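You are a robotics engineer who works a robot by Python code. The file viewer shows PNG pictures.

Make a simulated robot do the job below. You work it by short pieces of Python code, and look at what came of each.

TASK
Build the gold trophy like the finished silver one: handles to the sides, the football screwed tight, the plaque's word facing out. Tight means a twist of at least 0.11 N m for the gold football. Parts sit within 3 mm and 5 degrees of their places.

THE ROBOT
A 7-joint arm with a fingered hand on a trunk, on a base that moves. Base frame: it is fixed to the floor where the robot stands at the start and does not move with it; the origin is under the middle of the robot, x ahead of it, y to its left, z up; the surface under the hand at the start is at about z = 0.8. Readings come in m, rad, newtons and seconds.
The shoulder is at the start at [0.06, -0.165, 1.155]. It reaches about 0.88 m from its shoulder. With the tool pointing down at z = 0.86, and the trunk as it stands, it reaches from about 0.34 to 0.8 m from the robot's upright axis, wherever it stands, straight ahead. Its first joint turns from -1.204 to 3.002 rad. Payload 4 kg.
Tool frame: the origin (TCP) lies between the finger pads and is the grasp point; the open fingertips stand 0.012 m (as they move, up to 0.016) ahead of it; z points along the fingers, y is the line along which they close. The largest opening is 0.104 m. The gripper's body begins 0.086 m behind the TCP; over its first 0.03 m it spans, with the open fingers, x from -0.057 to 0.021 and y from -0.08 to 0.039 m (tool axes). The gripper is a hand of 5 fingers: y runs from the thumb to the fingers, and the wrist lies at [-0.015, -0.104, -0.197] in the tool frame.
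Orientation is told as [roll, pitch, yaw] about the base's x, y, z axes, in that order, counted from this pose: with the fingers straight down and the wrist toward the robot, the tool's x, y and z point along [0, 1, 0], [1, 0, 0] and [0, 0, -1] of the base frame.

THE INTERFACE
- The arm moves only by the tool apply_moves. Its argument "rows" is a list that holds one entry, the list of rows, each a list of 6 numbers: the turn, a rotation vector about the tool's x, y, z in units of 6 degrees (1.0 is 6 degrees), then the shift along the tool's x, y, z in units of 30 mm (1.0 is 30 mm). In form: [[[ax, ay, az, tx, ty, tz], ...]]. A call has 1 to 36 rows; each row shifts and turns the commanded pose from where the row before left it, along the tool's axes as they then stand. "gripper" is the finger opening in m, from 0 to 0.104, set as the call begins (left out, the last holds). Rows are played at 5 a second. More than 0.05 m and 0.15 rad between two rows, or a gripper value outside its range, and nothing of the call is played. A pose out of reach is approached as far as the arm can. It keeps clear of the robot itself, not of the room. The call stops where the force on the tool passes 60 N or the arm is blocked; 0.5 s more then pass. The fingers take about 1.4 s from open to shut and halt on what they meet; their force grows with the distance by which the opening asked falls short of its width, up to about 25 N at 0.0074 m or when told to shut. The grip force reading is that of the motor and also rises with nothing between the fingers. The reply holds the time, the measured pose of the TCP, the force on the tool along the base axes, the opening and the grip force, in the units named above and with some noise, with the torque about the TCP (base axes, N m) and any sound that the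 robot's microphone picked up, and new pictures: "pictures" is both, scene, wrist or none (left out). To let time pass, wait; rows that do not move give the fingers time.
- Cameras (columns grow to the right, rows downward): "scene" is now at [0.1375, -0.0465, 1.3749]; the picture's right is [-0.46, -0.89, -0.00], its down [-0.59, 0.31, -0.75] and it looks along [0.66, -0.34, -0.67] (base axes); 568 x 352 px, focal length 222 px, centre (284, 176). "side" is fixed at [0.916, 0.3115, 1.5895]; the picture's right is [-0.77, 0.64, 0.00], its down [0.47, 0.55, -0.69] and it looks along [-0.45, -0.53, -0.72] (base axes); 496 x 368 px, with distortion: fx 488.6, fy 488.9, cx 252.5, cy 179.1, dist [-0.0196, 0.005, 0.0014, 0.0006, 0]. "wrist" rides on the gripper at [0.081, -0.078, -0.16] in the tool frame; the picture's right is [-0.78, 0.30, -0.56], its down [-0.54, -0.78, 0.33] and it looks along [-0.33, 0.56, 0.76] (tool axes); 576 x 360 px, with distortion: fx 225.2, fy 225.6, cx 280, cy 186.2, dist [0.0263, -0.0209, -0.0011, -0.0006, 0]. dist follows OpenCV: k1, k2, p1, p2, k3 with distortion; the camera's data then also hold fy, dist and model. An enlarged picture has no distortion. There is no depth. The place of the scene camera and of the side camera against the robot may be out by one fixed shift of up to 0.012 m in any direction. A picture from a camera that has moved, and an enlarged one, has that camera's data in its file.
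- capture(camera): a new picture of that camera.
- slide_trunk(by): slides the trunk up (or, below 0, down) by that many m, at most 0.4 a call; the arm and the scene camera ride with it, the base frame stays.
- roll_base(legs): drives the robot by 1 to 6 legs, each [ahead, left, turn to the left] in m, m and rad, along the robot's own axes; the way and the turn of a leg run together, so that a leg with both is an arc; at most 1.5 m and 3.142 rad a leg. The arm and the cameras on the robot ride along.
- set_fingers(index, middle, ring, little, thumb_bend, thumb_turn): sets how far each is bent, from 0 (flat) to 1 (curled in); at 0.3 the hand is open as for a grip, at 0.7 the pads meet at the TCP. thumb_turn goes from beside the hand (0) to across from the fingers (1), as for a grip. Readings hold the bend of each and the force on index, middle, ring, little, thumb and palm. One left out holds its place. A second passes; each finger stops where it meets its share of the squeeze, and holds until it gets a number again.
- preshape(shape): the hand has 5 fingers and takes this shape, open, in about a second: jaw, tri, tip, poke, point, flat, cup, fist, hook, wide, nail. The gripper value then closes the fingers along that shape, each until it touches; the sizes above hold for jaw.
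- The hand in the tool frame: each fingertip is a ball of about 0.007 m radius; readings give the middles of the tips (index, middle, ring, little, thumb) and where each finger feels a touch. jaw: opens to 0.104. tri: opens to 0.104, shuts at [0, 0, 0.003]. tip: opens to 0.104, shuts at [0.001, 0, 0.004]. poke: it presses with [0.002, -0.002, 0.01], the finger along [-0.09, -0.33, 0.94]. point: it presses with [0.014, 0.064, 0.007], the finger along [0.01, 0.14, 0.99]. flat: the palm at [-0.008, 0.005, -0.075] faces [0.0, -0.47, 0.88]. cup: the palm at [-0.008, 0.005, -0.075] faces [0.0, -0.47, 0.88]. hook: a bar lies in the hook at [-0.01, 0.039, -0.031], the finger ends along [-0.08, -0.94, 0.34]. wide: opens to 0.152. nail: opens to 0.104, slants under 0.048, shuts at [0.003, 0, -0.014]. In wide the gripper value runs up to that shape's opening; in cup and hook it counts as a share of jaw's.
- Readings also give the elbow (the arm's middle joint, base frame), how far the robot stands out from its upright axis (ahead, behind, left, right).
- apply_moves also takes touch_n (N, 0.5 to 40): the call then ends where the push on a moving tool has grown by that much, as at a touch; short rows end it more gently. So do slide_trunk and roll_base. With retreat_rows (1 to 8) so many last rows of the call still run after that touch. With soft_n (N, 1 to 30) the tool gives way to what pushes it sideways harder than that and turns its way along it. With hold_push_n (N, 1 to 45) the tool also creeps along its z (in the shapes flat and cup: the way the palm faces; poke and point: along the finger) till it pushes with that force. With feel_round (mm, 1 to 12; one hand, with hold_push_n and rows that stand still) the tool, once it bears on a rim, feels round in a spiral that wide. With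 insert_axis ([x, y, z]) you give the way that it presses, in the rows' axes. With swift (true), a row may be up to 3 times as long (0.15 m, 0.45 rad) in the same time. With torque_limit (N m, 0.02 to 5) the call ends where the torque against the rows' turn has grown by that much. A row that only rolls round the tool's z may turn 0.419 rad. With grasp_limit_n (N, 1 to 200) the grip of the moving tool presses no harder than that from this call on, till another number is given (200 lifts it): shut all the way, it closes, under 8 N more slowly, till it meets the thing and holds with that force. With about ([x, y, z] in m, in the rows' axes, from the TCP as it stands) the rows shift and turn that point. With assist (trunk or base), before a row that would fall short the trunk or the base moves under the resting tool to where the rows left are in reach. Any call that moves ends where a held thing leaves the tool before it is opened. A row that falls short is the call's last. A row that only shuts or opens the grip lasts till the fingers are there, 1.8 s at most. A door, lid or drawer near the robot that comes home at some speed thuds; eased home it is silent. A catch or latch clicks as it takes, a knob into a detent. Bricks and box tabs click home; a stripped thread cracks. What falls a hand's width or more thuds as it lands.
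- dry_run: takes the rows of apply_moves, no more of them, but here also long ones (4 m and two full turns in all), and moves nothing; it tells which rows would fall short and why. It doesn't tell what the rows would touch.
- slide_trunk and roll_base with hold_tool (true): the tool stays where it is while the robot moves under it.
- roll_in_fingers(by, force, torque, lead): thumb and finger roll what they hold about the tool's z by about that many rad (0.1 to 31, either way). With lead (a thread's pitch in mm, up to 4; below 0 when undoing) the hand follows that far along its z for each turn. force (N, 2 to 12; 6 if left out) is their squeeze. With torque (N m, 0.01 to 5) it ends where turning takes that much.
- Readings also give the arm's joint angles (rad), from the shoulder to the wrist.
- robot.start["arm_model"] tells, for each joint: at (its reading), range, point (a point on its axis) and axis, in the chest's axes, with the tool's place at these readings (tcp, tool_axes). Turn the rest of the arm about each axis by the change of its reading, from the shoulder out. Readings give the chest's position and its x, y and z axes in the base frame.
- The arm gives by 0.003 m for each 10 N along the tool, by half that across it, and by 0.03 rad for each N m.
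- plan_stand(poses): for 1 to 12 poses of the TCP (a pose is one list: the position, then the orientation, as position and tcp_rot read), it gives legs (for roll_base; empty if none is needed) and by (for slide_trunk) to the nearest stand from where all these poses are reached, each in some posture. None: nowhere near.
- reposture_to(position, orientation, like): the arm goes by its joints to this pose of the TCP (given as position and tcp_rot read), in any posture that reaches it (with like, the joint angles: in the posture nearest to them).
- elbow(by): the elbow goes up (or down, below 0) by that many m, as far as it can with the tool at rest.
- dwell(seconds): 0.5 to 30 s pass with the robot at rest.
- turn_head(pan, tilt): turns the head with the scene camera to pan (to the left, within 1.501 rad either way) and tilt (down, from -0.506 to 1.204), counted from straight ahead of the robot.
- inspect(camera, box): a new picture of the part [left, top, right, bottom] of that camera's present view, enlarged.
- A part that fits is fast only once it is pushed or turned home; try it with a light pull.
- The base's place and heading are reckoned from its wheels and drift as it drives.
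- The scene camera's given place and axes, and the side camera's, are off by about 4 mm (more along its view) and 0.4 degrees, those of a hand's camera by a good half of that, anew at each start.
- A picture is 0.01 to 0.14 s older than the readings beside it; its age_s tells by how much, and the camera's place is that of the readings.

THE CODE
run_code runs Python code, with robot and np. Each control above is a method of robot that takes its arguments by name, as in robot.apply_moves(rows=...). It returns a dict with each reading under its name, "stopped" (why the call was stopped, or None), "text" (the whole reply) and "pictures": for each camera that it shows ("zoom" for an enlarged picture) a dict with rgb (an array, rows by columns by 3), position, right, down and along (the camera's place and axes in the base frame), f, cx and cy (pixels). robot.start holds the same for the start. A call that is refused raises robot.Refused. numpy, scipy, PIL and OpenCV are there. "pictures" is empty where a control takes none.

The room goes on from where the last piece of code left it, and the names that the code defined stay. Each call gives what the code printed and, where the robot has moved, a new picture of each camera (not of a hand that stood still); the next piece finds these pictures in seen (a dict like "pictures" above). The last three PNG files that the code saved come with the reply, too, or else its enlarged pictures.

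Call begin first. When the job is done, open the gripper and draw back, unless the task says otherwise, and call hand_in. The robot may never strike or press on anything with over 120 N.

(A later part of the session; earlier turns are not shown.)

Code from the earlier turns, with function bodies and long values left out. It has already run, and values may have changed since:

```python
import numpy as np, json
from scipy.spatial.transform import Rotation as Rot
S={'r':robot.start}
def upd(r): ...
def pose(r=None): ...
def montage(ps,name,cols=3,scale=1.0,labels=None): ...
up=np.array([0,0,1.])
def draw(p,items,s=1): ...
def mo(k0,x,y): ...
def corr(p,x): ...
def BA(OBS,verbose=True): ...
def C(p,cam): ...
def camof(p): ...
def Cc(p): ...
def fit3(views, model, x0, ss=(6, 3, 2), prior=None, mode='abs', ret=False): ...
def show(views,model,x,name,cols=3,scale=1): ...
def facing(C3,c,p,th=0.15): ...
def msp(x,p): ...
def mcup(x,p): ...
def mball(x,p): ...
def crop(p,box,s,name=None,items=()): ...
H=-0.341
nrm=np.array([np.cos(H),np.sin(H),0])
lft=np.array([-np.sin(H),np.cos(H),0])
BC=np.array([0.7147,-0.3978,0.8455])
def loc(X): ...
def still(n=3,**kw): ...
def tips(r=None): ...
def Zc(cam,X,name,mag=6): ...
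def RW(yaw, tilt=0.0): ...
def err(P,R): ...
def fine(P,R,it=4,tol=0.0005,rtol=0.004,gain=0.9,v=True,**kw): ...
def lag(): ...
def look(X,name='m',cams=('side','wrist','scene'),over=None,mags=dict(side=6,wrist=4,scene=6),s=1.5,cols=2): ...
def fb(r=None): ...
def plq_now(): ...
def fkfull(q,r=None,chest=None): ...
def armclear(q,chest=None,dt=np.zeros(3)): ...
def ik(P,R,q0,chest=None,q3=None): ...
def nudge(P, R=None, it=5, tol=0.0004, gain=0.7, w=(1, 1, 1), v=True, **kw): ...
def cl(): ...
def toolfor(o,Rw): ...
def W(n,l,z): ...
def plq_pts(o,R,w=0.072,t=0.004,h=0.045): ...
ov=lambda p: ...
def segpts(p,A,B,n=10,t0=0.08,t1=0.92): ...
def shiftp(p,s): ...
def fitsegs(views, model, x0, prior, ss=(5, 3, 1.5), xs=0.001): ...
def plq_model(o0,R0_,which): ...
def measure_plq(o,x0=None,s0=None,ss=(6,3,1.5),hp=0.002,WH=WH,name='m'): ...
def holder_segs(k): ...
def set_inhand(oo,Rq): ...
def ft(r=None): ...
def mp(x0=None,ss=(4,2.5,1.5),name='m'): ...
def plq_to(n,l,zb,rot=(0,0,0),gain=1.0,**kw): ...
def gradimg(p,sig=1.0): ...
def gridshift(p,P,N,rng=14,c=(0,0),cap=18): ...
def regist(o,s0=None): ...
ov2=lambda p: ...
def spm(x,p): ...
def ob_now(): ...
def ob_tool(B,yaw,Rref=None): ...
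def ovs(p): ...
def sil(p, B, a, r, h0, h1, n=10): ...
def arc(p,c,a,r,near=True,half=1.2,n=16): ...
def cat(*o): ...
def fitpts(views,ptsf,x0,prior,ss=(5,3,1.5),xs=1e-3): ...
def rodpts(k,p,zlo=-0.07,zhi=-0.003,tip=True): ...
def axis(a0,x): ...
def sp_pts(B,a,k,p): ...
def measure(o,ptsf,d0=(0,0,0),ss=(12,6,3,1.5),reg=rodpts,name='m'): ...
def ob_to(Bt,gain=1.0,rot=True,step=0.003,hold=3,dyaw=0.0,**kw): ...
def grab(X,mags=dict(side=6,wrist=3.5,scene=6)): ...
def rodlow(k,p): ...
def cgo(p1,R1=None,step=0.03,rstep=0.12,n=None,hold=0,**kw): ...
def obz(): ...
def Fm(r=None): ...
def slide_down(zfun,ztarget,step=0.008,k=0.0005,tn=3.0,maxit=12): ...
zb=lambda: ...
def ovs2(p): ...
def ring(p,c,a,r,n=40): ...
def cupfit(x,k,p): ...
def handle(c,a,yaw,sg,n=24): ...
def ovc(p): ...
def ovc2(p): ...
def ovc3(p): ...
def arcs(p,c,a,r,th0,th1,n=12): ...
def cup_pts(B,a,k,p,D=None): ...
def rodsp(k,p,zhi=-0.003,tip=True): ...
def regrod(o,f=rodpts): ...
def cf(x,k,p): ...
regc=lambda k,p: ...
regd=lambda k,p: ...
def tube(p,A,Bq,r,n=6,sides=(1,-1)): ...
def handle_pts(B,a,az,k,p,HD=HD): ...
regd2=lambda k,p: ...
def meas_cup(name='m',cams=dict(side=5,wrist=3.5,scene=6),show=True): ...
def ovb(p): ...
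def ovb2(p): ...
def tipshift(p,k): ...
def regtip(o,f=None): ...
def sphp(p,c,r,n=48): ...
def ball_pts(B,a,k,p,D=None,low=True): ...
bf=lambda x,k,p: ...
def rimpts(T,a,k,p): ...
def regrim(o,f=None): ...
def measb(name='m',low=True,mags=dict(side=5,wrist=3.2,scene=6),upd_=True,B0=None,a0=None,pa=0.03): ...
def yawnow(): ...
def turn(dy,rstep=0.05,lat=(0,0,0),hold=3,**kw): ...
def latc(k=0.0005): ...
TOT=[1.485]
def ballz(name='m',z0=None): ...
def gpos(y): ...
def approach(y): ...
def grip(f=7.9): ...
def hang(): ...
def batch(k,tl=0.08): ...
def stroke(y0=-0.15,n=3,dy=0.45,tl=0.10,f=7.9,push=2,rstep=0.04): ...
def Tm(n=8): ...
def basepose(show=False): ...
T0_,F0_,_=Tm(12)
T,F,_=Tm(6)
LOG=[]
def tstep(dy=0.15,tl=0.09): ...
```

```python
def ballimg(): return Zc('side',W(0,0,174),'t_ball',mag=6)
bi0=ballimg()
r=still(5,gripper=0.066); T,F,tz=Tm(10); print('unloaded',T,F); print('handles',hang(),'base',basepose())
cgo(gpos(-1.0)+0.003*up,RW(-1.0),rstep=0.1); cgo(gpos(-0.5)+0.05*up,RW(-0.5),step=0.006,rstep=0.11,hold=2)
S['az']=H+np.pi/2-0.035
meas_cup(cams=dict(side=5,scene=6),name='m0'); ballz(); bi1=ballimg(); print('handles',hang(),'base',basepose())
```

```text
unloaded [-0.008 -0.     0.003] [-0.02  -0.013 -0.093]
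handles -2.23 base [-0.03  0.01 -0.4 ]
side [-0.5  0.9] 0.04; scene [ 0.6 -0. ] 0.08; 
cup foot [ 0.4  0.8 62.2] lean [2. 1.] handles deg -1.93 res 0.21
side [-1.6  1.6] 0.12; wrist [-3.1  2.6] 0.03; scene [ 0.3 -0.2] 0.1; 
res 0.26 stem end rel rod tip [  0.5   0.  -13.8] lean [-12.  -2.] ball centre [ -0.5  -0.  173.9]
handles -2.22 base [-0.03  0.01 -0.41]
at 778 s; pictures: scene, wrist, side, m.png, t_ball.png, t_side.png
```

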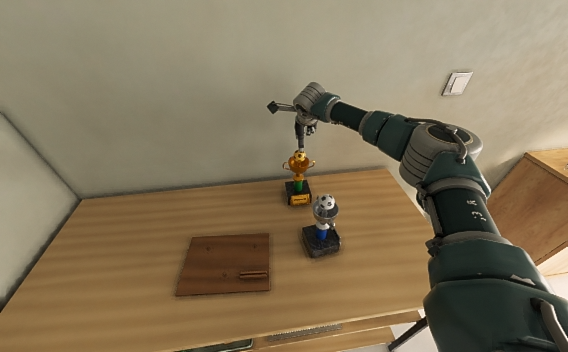

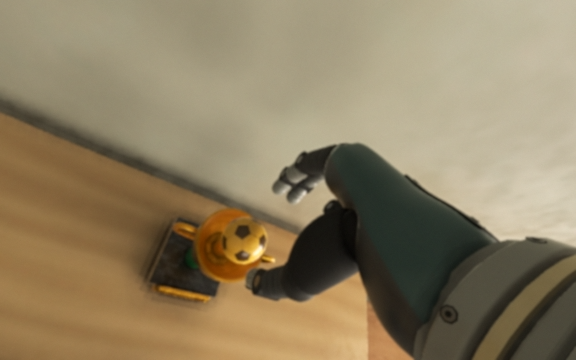

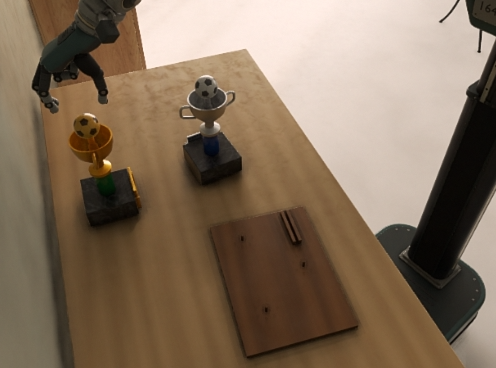

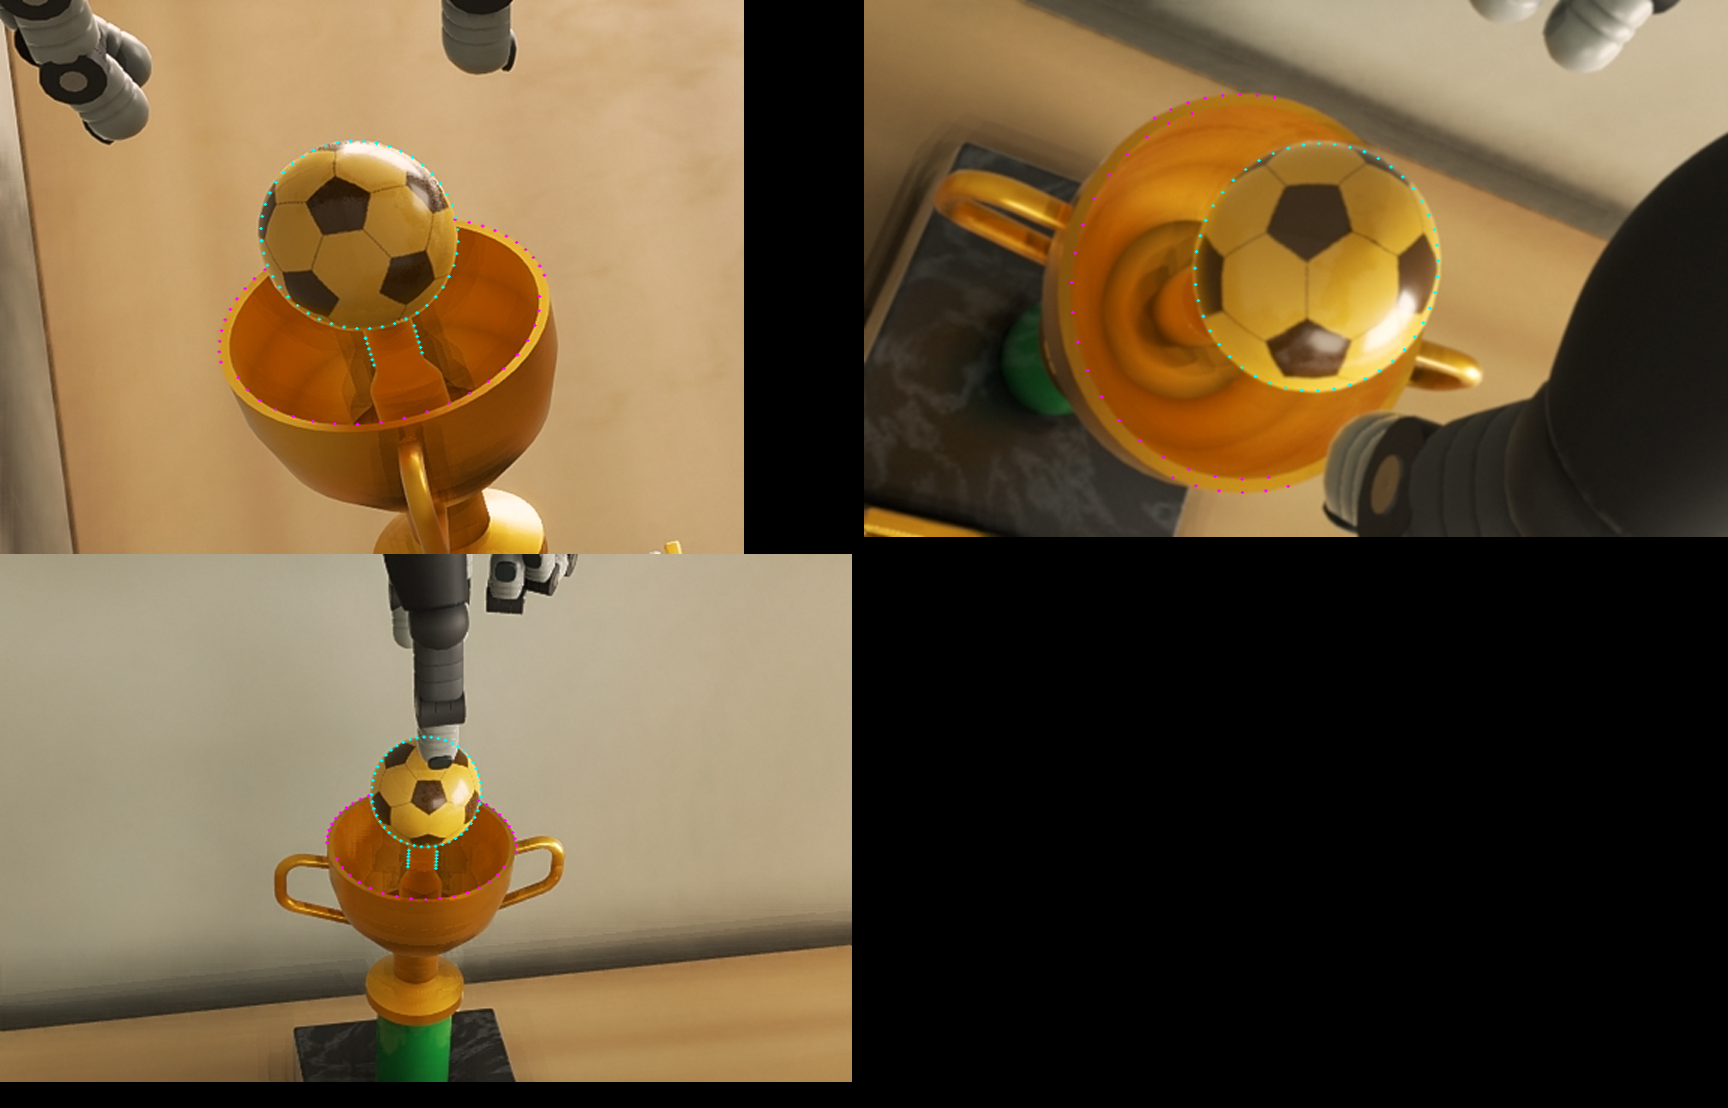

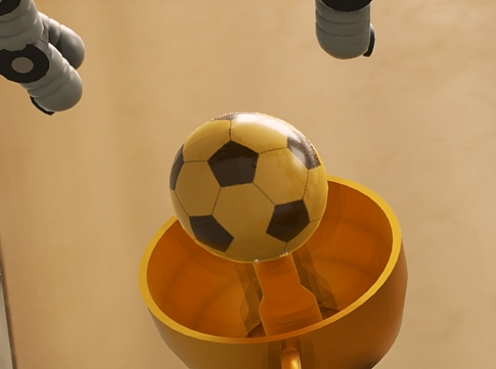

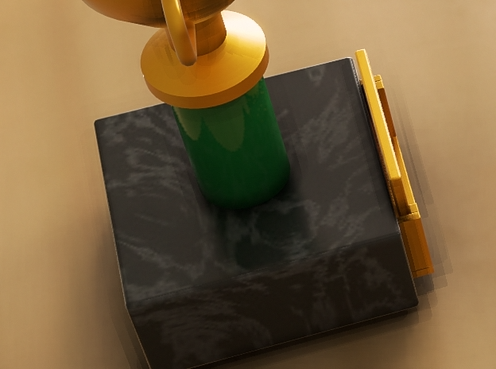

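```python
print(pose())
r=robot.capture(camera='side'); r2=robot.capture(camera='scene')
print(hang()); print(basepose())
look(W(0,0,90),cams=('side','scene'))
```

```text
(array([ 0.7165, -0.399 ,  1.0717]), array([[ 0.475,  0.88 ,  0.004],
       [ 0.88 , -0.475, -0.001],
       [ 0.001,  0.004, -1.   ]]))
-2.22
[-0.03  0.01 -0.41]
at 778 s; pictures: t_side.png, t_scene.png, m.png
```

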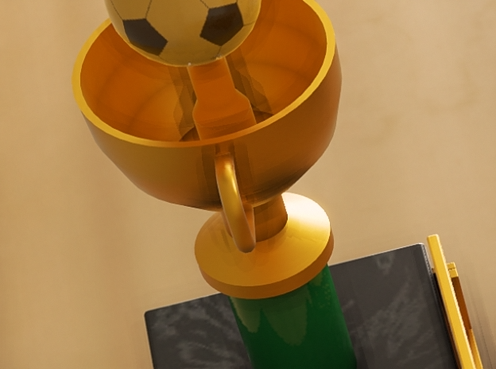

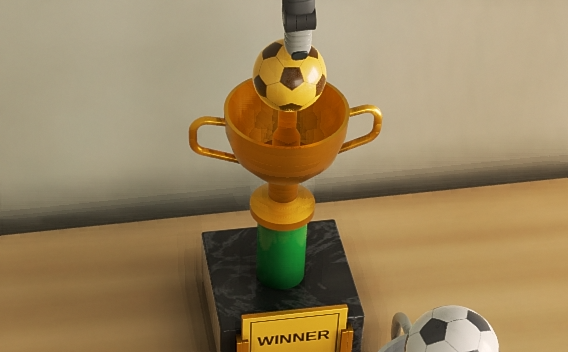

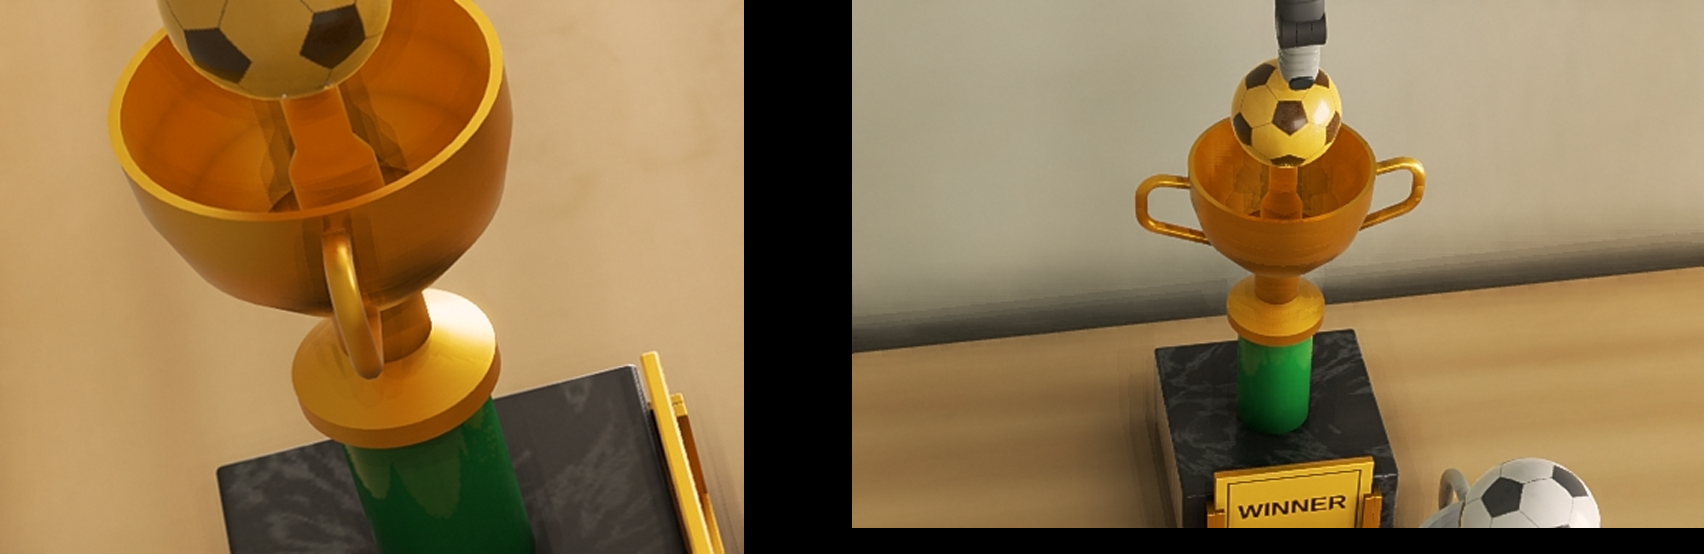

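```python
print(approach(-0.3))
T,F,tz=Tm(8); print('zero',np.round(T,3),np.round(F,2))
r=grip(12); print(r['finger forces'], r['stopped'])
T,F,tz=Tm(6); print('gripped',np.round(T,3),np.round(F,2), hang())
```

```text
[0.3 0.4 0.7]
zero [ 0.003 -0.01  -0.006] [0.05 0.1  0.1 ]
[6.5, 5.6, 0.0, 0.0, 11.3, 0.1] None
gripped [-0.018 -0.013 -0.023] [ 0.84 -0.48 -0.13] -2.09
at 792 s; pictures: scene, wrist, side, t_side.png
```

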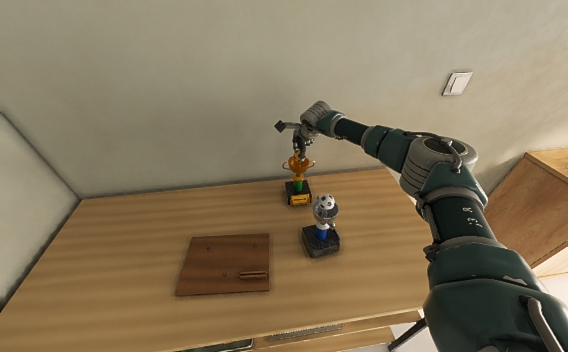

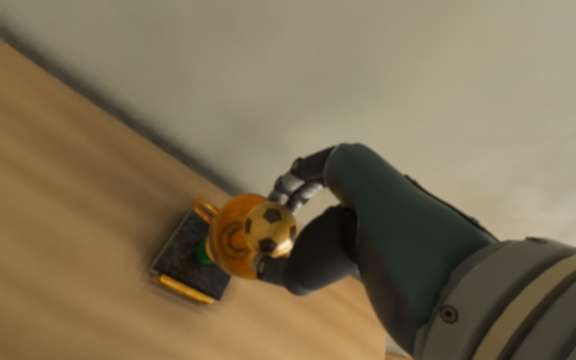

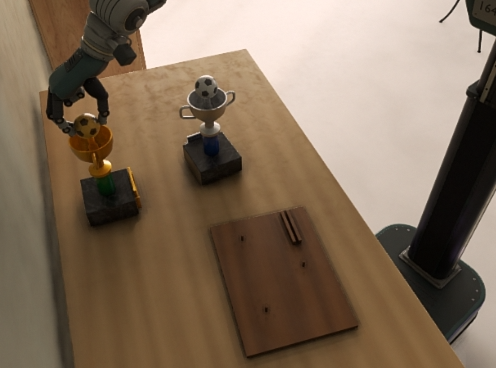

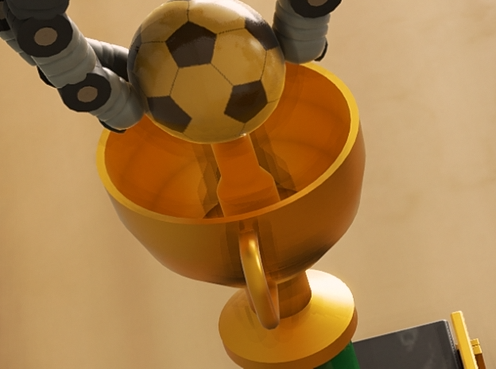

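```python
import cv2
def bim():
    z=ballimg()
    return z
b0=bim(); print(type(b0), b0.keys() if isinstance(b0,dict) else None)
BI=[b0]
for k in range(3):
    t,h,s=tstep(0.05,tl=0.12); BI.append(bim())
    if s: print(s)
    if t>0.13 or h<-3.2: break
def g(z): return (z['rgb'] if isinstance(z,dict) else z)
from PIL import Image
ims=[g(z) for z in BI]; print([i.shape for i in ims])
Image.fromarray(np.hstack([i[84:284,148:348] for i in ims])).resize((400*len(ims),400)).save('chk.png')
```

```text
<class 'dict'> dict_keys(['position', 'right', 'down', 'along', 'f', 'cx', 'cy', 'age_s', 'rgb'])
yaw -0.344 Tz 0.143 [0.13 0.14 0.13 0.14 0.14 0.18] F [ 0.8 -0.2  0.1] [7.4, 5.1, 0.0, 0.0, 11.9, 0.0] handles -2.33 base [-0.04  0.   -0.37]
[(369, 496, 3), (369, 496, 3)]
at 796 s; pictures: scene, wrist, side, t_side.png, t_ball.png, chk.png
```

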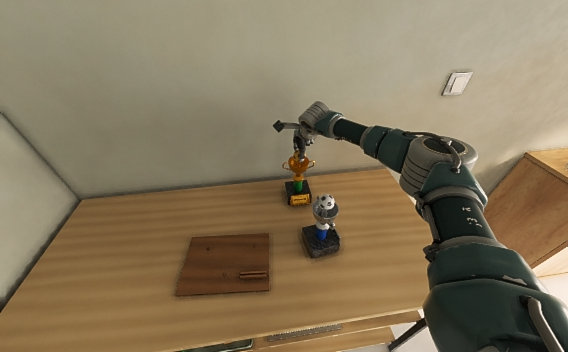

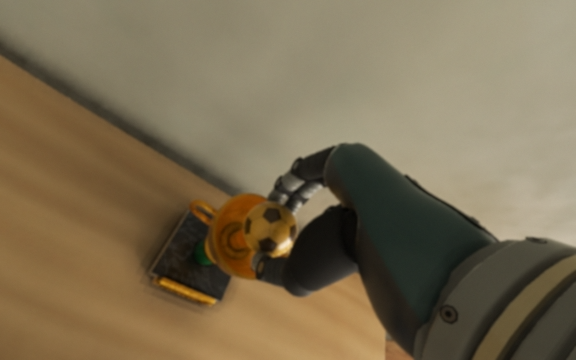

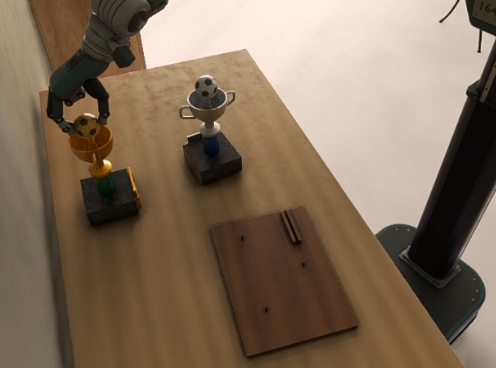

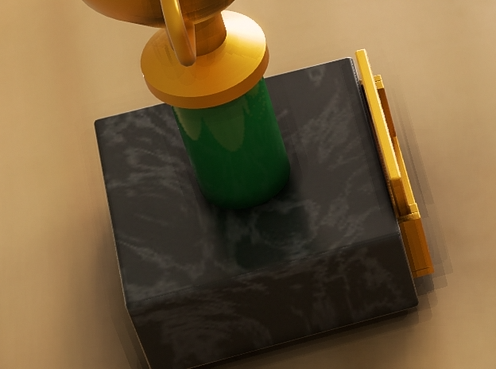

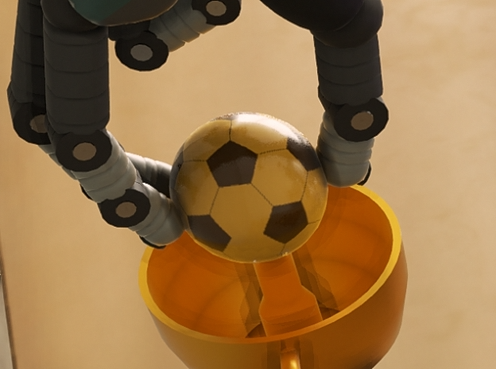

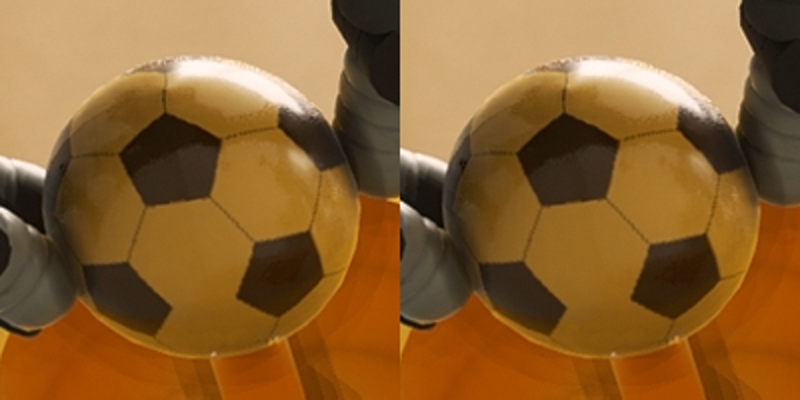

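```python
t,h,s=tstep(0.1,tl=0.08); print(s)
T,F,tz=Tm(8); print('Tz',np.round(T,3),tz)
r=still(5,gripper=0.066); print(r['finger forces'], r['stopped'])
T,F,tz=Tm(6); print('free',np.round(T,3),np.round(F,2))
y=yawnow()
r=cgo(gpos(y)+0.06*up,RW(y),step=0.006,rstep=0.11,hold=2); print(r['stopped'],pose()[0], hang(), basepose())
```

```text
yaw -0.442 Tz 0.153 [0.12 0.18 0.19 0.13 0.16 0.14] F [-1.6  0.2 -0.1] [5.9, 4.6, 0.1, 0.0, 12.2, 0.0] handles -2.51 base [-0.04  0.01 -0.43]
None
Tz [-0.015  0.021  0.15 ] [0.14 0.15 0.15 0.15 0.14 0.14 0.17 0.16]
[0.1, 0.0, 0.0, 0.0, 0.1, 0.1] None
free [-0.007 -0.013 -0.003] [ 0.02  0.15 -0.04]
None [ 0.7156 -0.4     1.0802] -2.43 [-0.02  0.   -0.46]
at 813 s; pictures: scene, wrist, side, t_side.png
```

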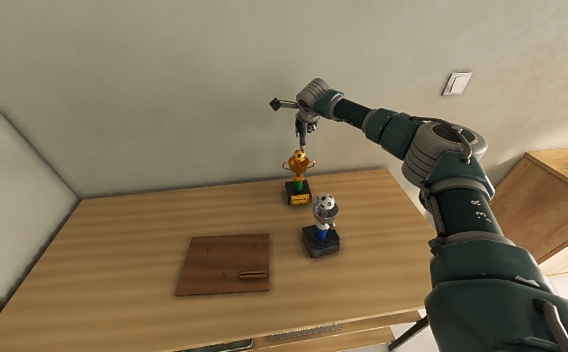

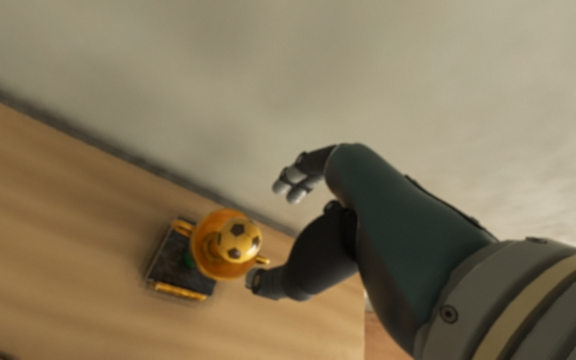

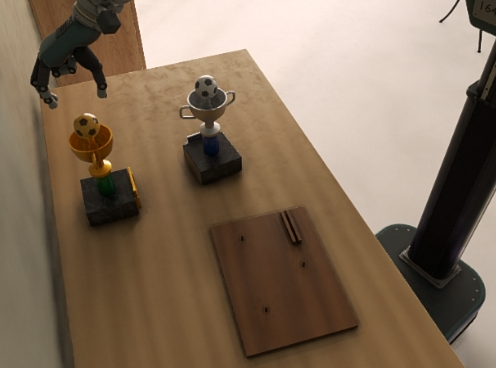

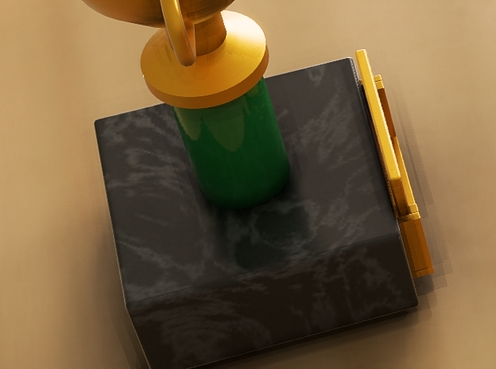

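```python
y=yawnow()
r=cgo(np.array([0.705,-0.395,1.15]),RW(y),step=0.012,rstep=0.08,hold=1); print(r['stopped'],pose()[0],cl())
for p,yy in (([0.63,-0.28,1.16],-0.3),([0.55,-0.13,1.16],-0.1),([0.50,-0.05,1.16],0.0)):
    r=cgo(np.array(p),RW(yy),step=0.015,rstep=0.05,hold=1,touch_n=8); print(r['stopped'],pose()[0],cl())
    if r['stopped']: break
r=still(6,gripper=0.104); print(r['text'][:600])
```

```text
clear [277. 258. 252. 234. 262. 251.] q [ 1.646  0.894 -1.497  1.138 -2.009  1.211 -2.4  ] chest z 1.286
None [ 0.7051 -0.3962  1.1495] None
clear [278. 265. 264. 248. 289. 232.] q [ 1.669  1.002 -1.506  1.656 -2.039  1.335 -2.157] chest z 1.2911
None [ 0.6303 -0.2827  1.1589] None
clear [332. 301. 280. 259. 269. 280.] q [ 1.67   0.876 -1.48   2.007 -2.054  1.478 -1.908] chest z 1.2908
None [ 0.5502 -0.1329  1.1587] None
clear [380. 338. 301. 264. 258. 331.] q [ 1.717  0.728 -1.497  2.131 -2.025  1.548 -1.744] chest z 1.2856
None [ 0.5002 -0.0524  1.1581] None
clock: 838.7
position: [0.5002, -0.0524, 1.1581]
tcp_rot: [0.002, 0.002, -0.003]
wrist_force: [-0.6, 0.2, 0.3]
mean force: [0.06, 0.06, -0.07]
wrist_torque: [0.0, 0.0, 0.01]
opening: 0.0993
gripper_force: 0.1
shape: tri
bend: [0.3, 0.3, 0.95, 0.96, 0.33, 0.97]
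finger forces: [0.1, 0.0, 0.0, 0.1, 0.0, 0.0]
fingertips: [[0.0088, 0.0593, 0.0031], [-0.0088, 0.0596, 0.0039], [-0.0253, -0.0075, -0.0562], [-0.0362, -0.0095, -0.0617], [0.0003, -0.0596, 0.0023]]
joint angles: [1.717, 0.726, -1.497, 2.131, -2.025, 1.548, -1.744]
elbow: [0.3257, -0.3755, 1.3256]
joints allow a turn about the tool's z of:
at 839 s; pictures: scene, wrist, side
```

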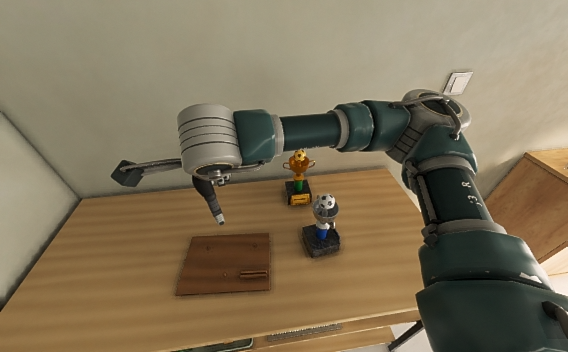

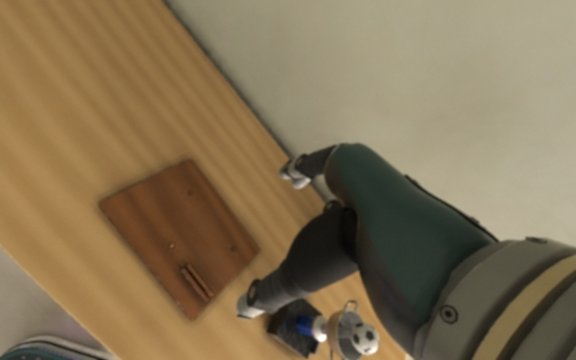

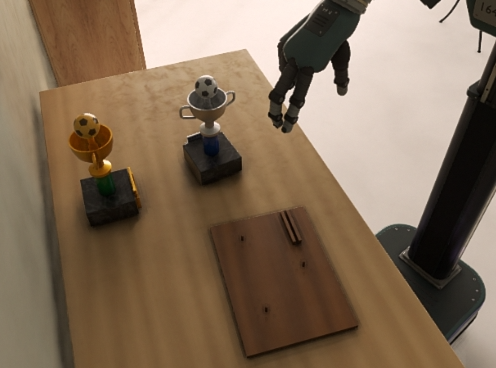

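```python
r=upd(robot.dwell(seconds=5))
try: print('cup',meas_cup(cams=dict(side=5,scene=6)))
except Exception as e: print('meas_cup',repr(e))
print('handles',hang(),'base',basepose())
try: print('ballz',ballz())
except Exception as e: print('ballz',repr(e))
a=robot.inspect(camera='side',box=[55,60,265,235])['pictures']['zoom']['rgb']
b=robot.inspect(camera='scene',box=[262,145,342,212])['pictures']['zoom']['rgb']
c=robot.inspect(camera='scene',box=[275,178,325,212])['pictures']['zoom']['rgb']
for n,i in (('f1',a),('f2',b),('f3',c)):
    Image.fromarray(i).resize((i.shape[1]*2,i.shape[0]*2),Image.LANCZOS).save(n+'.png')
```

```text
side [-0.6  1. ] 0.04; scene [ 0.6 -0.1] 0.1; 
cup foot [ 0.4  0.9 62.2] lean [ 2. -0.] handles deg -2.09 res 0.21
cup {'side': {'position': array([0.9248, 0.3167, 1.5927]), 'right': array([-0.7625,  0.647 , -0.0018]), 'down': array([ 0.4696,  0.5515, -0.6894]), 'along': array([-0.4451, -0.5265, -0.7243]), 'f': 2402.3, 'cx': np.float64(1024.376061852642), 'cy': np.float64(324.6342541965923), 'age_s': 0.099, 'rgb': array([[[192, 150,  97],
        [193, 151,  97],
        [193, 152,  97],
        ...,
        [214, 186, 147],
        [214, 184, 146],
        [214, 184, 146]],

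       [[191, 151,  97],
        [192, 152,  98],
        [192, 152,  98],
        ...,
        [213, 184, 147],
        [215, 185, 148],
        [215, 185, 147]],

       [[190, 150,  95],
        [190, 150,  96],
        [190, 149,  95],
        ...,
        [214, 184, 148],
        [215, 185, 148],
        [216, 186, 149]],

       ...,

       [[108,  88,  67],
        [109,  89,  68],
        [112,  92,  69],
        ...,
        [174, 139,  96],
        [173, 138,  95],
        [172, 136,  94]],

       [[110,  91,  69],
        [111,  91,  69],
        [112,  92,  70],
        ...,
        [174, 140,  97],
        [174, 140,  97],
        [173, 138,  95]],

       [[112,  93,  71],
        [110,  91,  69],
        [112,  92,  70],
        ...,
        [175, 140,  98],
        [173, 138,  95],
        [173, 139,  95]]], shape=(369, 496, 3), dtype=uint8)}, 'scene': {'position': array([ 0.145 , -0.041 ,  1.5091]), 'right': array([-0.4578, -0.889 , -0.0029]), 'down': array([-0.5884,  0.3055, -0.7487]), 'along': array([ 0.6665, -0.3411, -0.6629]), 'f': 1326.9, 'cx': np.float64(195.0952034110136), 'cy': np.float64(220.64109542389468), 'age_s': 0.014, 'rgb': array([[[ 60,  82,  72],
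        [ 60,  82,  72],
        [ 60,  81,  72],
        ...,
        [129, 124, 108],
        [127, 122, 106],
        [123, 118, 102]],

       [[ 59,  82,  72],
        [ 59,  81,  72],
        [ 60,  82,  73],
        ...,
        [127, 122, 107],
        [125, 120, 105],
        [123, 116, 103]],

       [[ 59,  82,  73],
        [ 59,  81,  72],
        [ 60,  81,  73],
        ...,
        [127, 122, 107],
        [125, 120, 106],
        [121, 114, 101]],

       ...,

       [[150, 116,  69],
        [150, 115,  68],
        [150, 115,  69],
        ...,
        [186, 149,  90],
        [186, 149,  91],
        [188, 150,  91]],

       [[150, 116,  68],
        [151, 117,  69],
        [150, 116,  68],
        ...,
        [188, 151,  92],
        [187, 150,  91],
        [188, 150,  92]],

       [[152, 118,  70],
        [153, 119,  70],
        [152, 118,  69],
        ...,
        [186, 150,  91],
        [187, 151,  92],
        [189, 153,  94]]], shape=(352, 568, 3), dtype=uint8)}}
handles -2.42 base [-0.01 -0.   -0.48]
side [-1.6  1.7] 0.11; wrist [2.4 6.2] 0.29; scene [ 0.3 -0.2] 0.12; 
res 0.24 stem end rel rod tip [  0.1   0.  -14.2] lean [-0. -1.] ball centre [ -0.1   0.  173.5]
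ballz 0.17349911528987827
at 844 s; pictures: scene, wrist, side, f1.png, f2.png, f3.png
```

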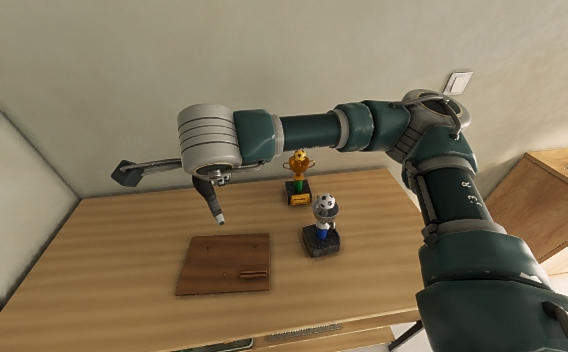

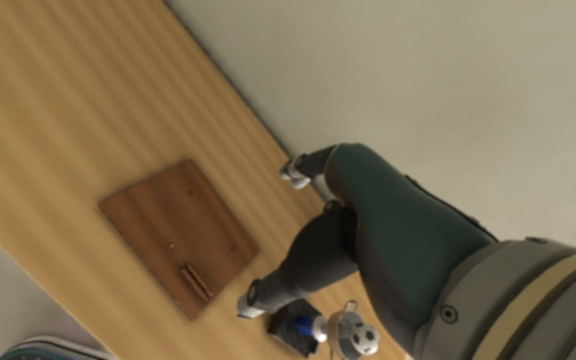

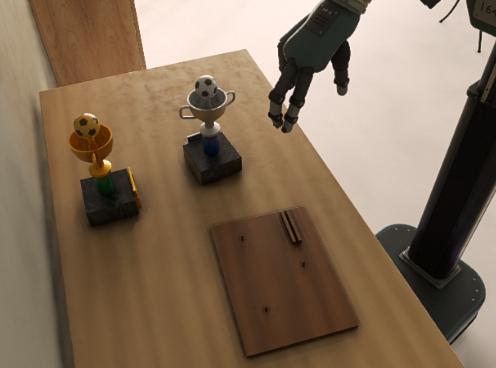

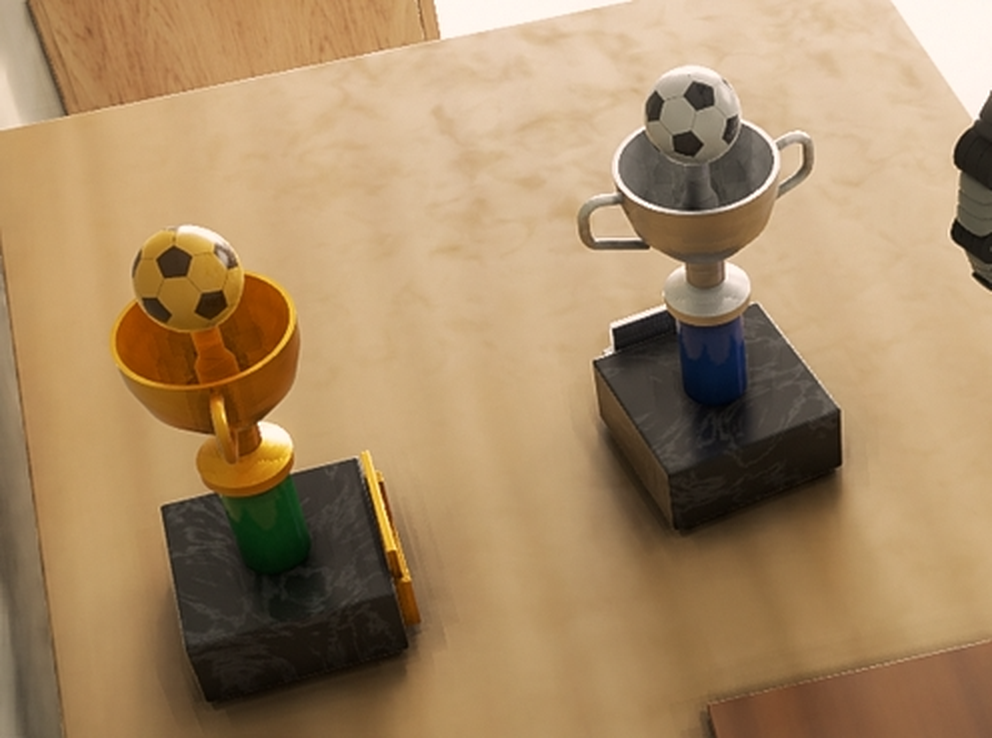

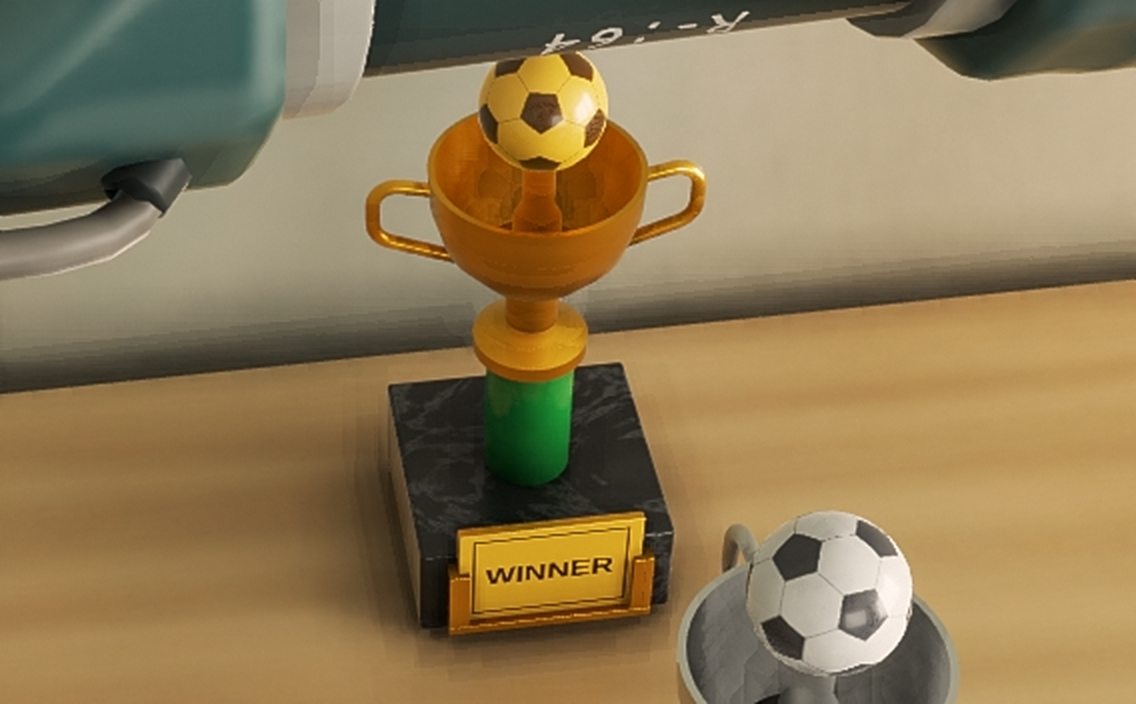

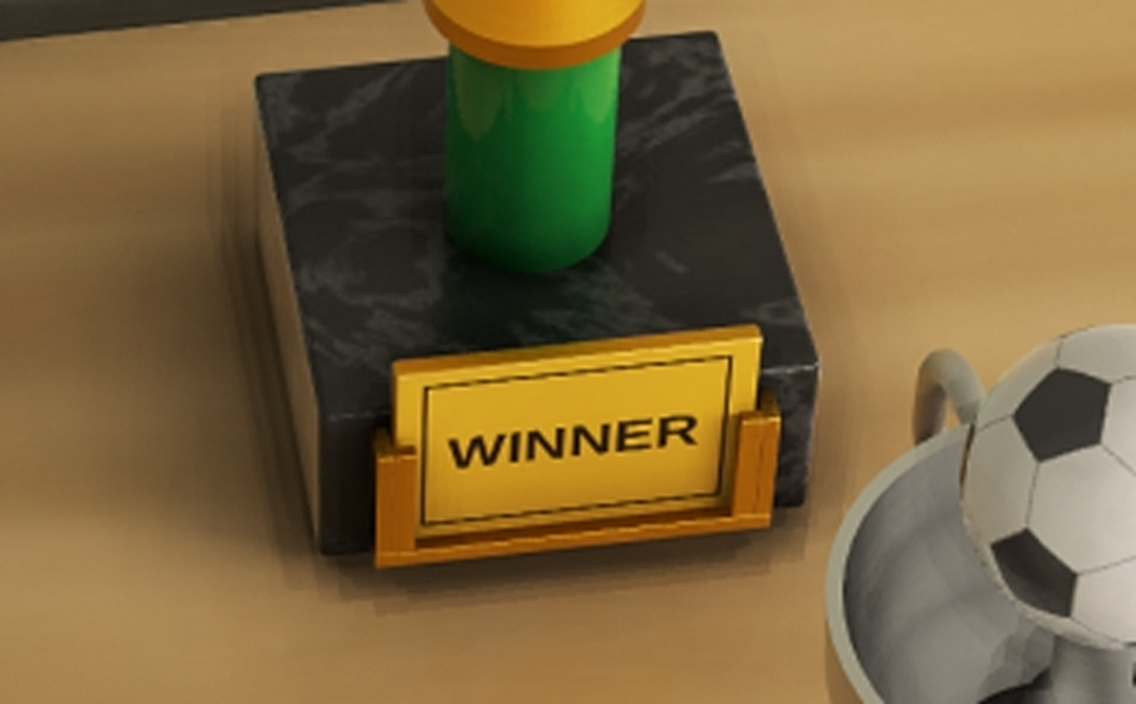

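Request:
hand_in()

```text
Handed in.
```

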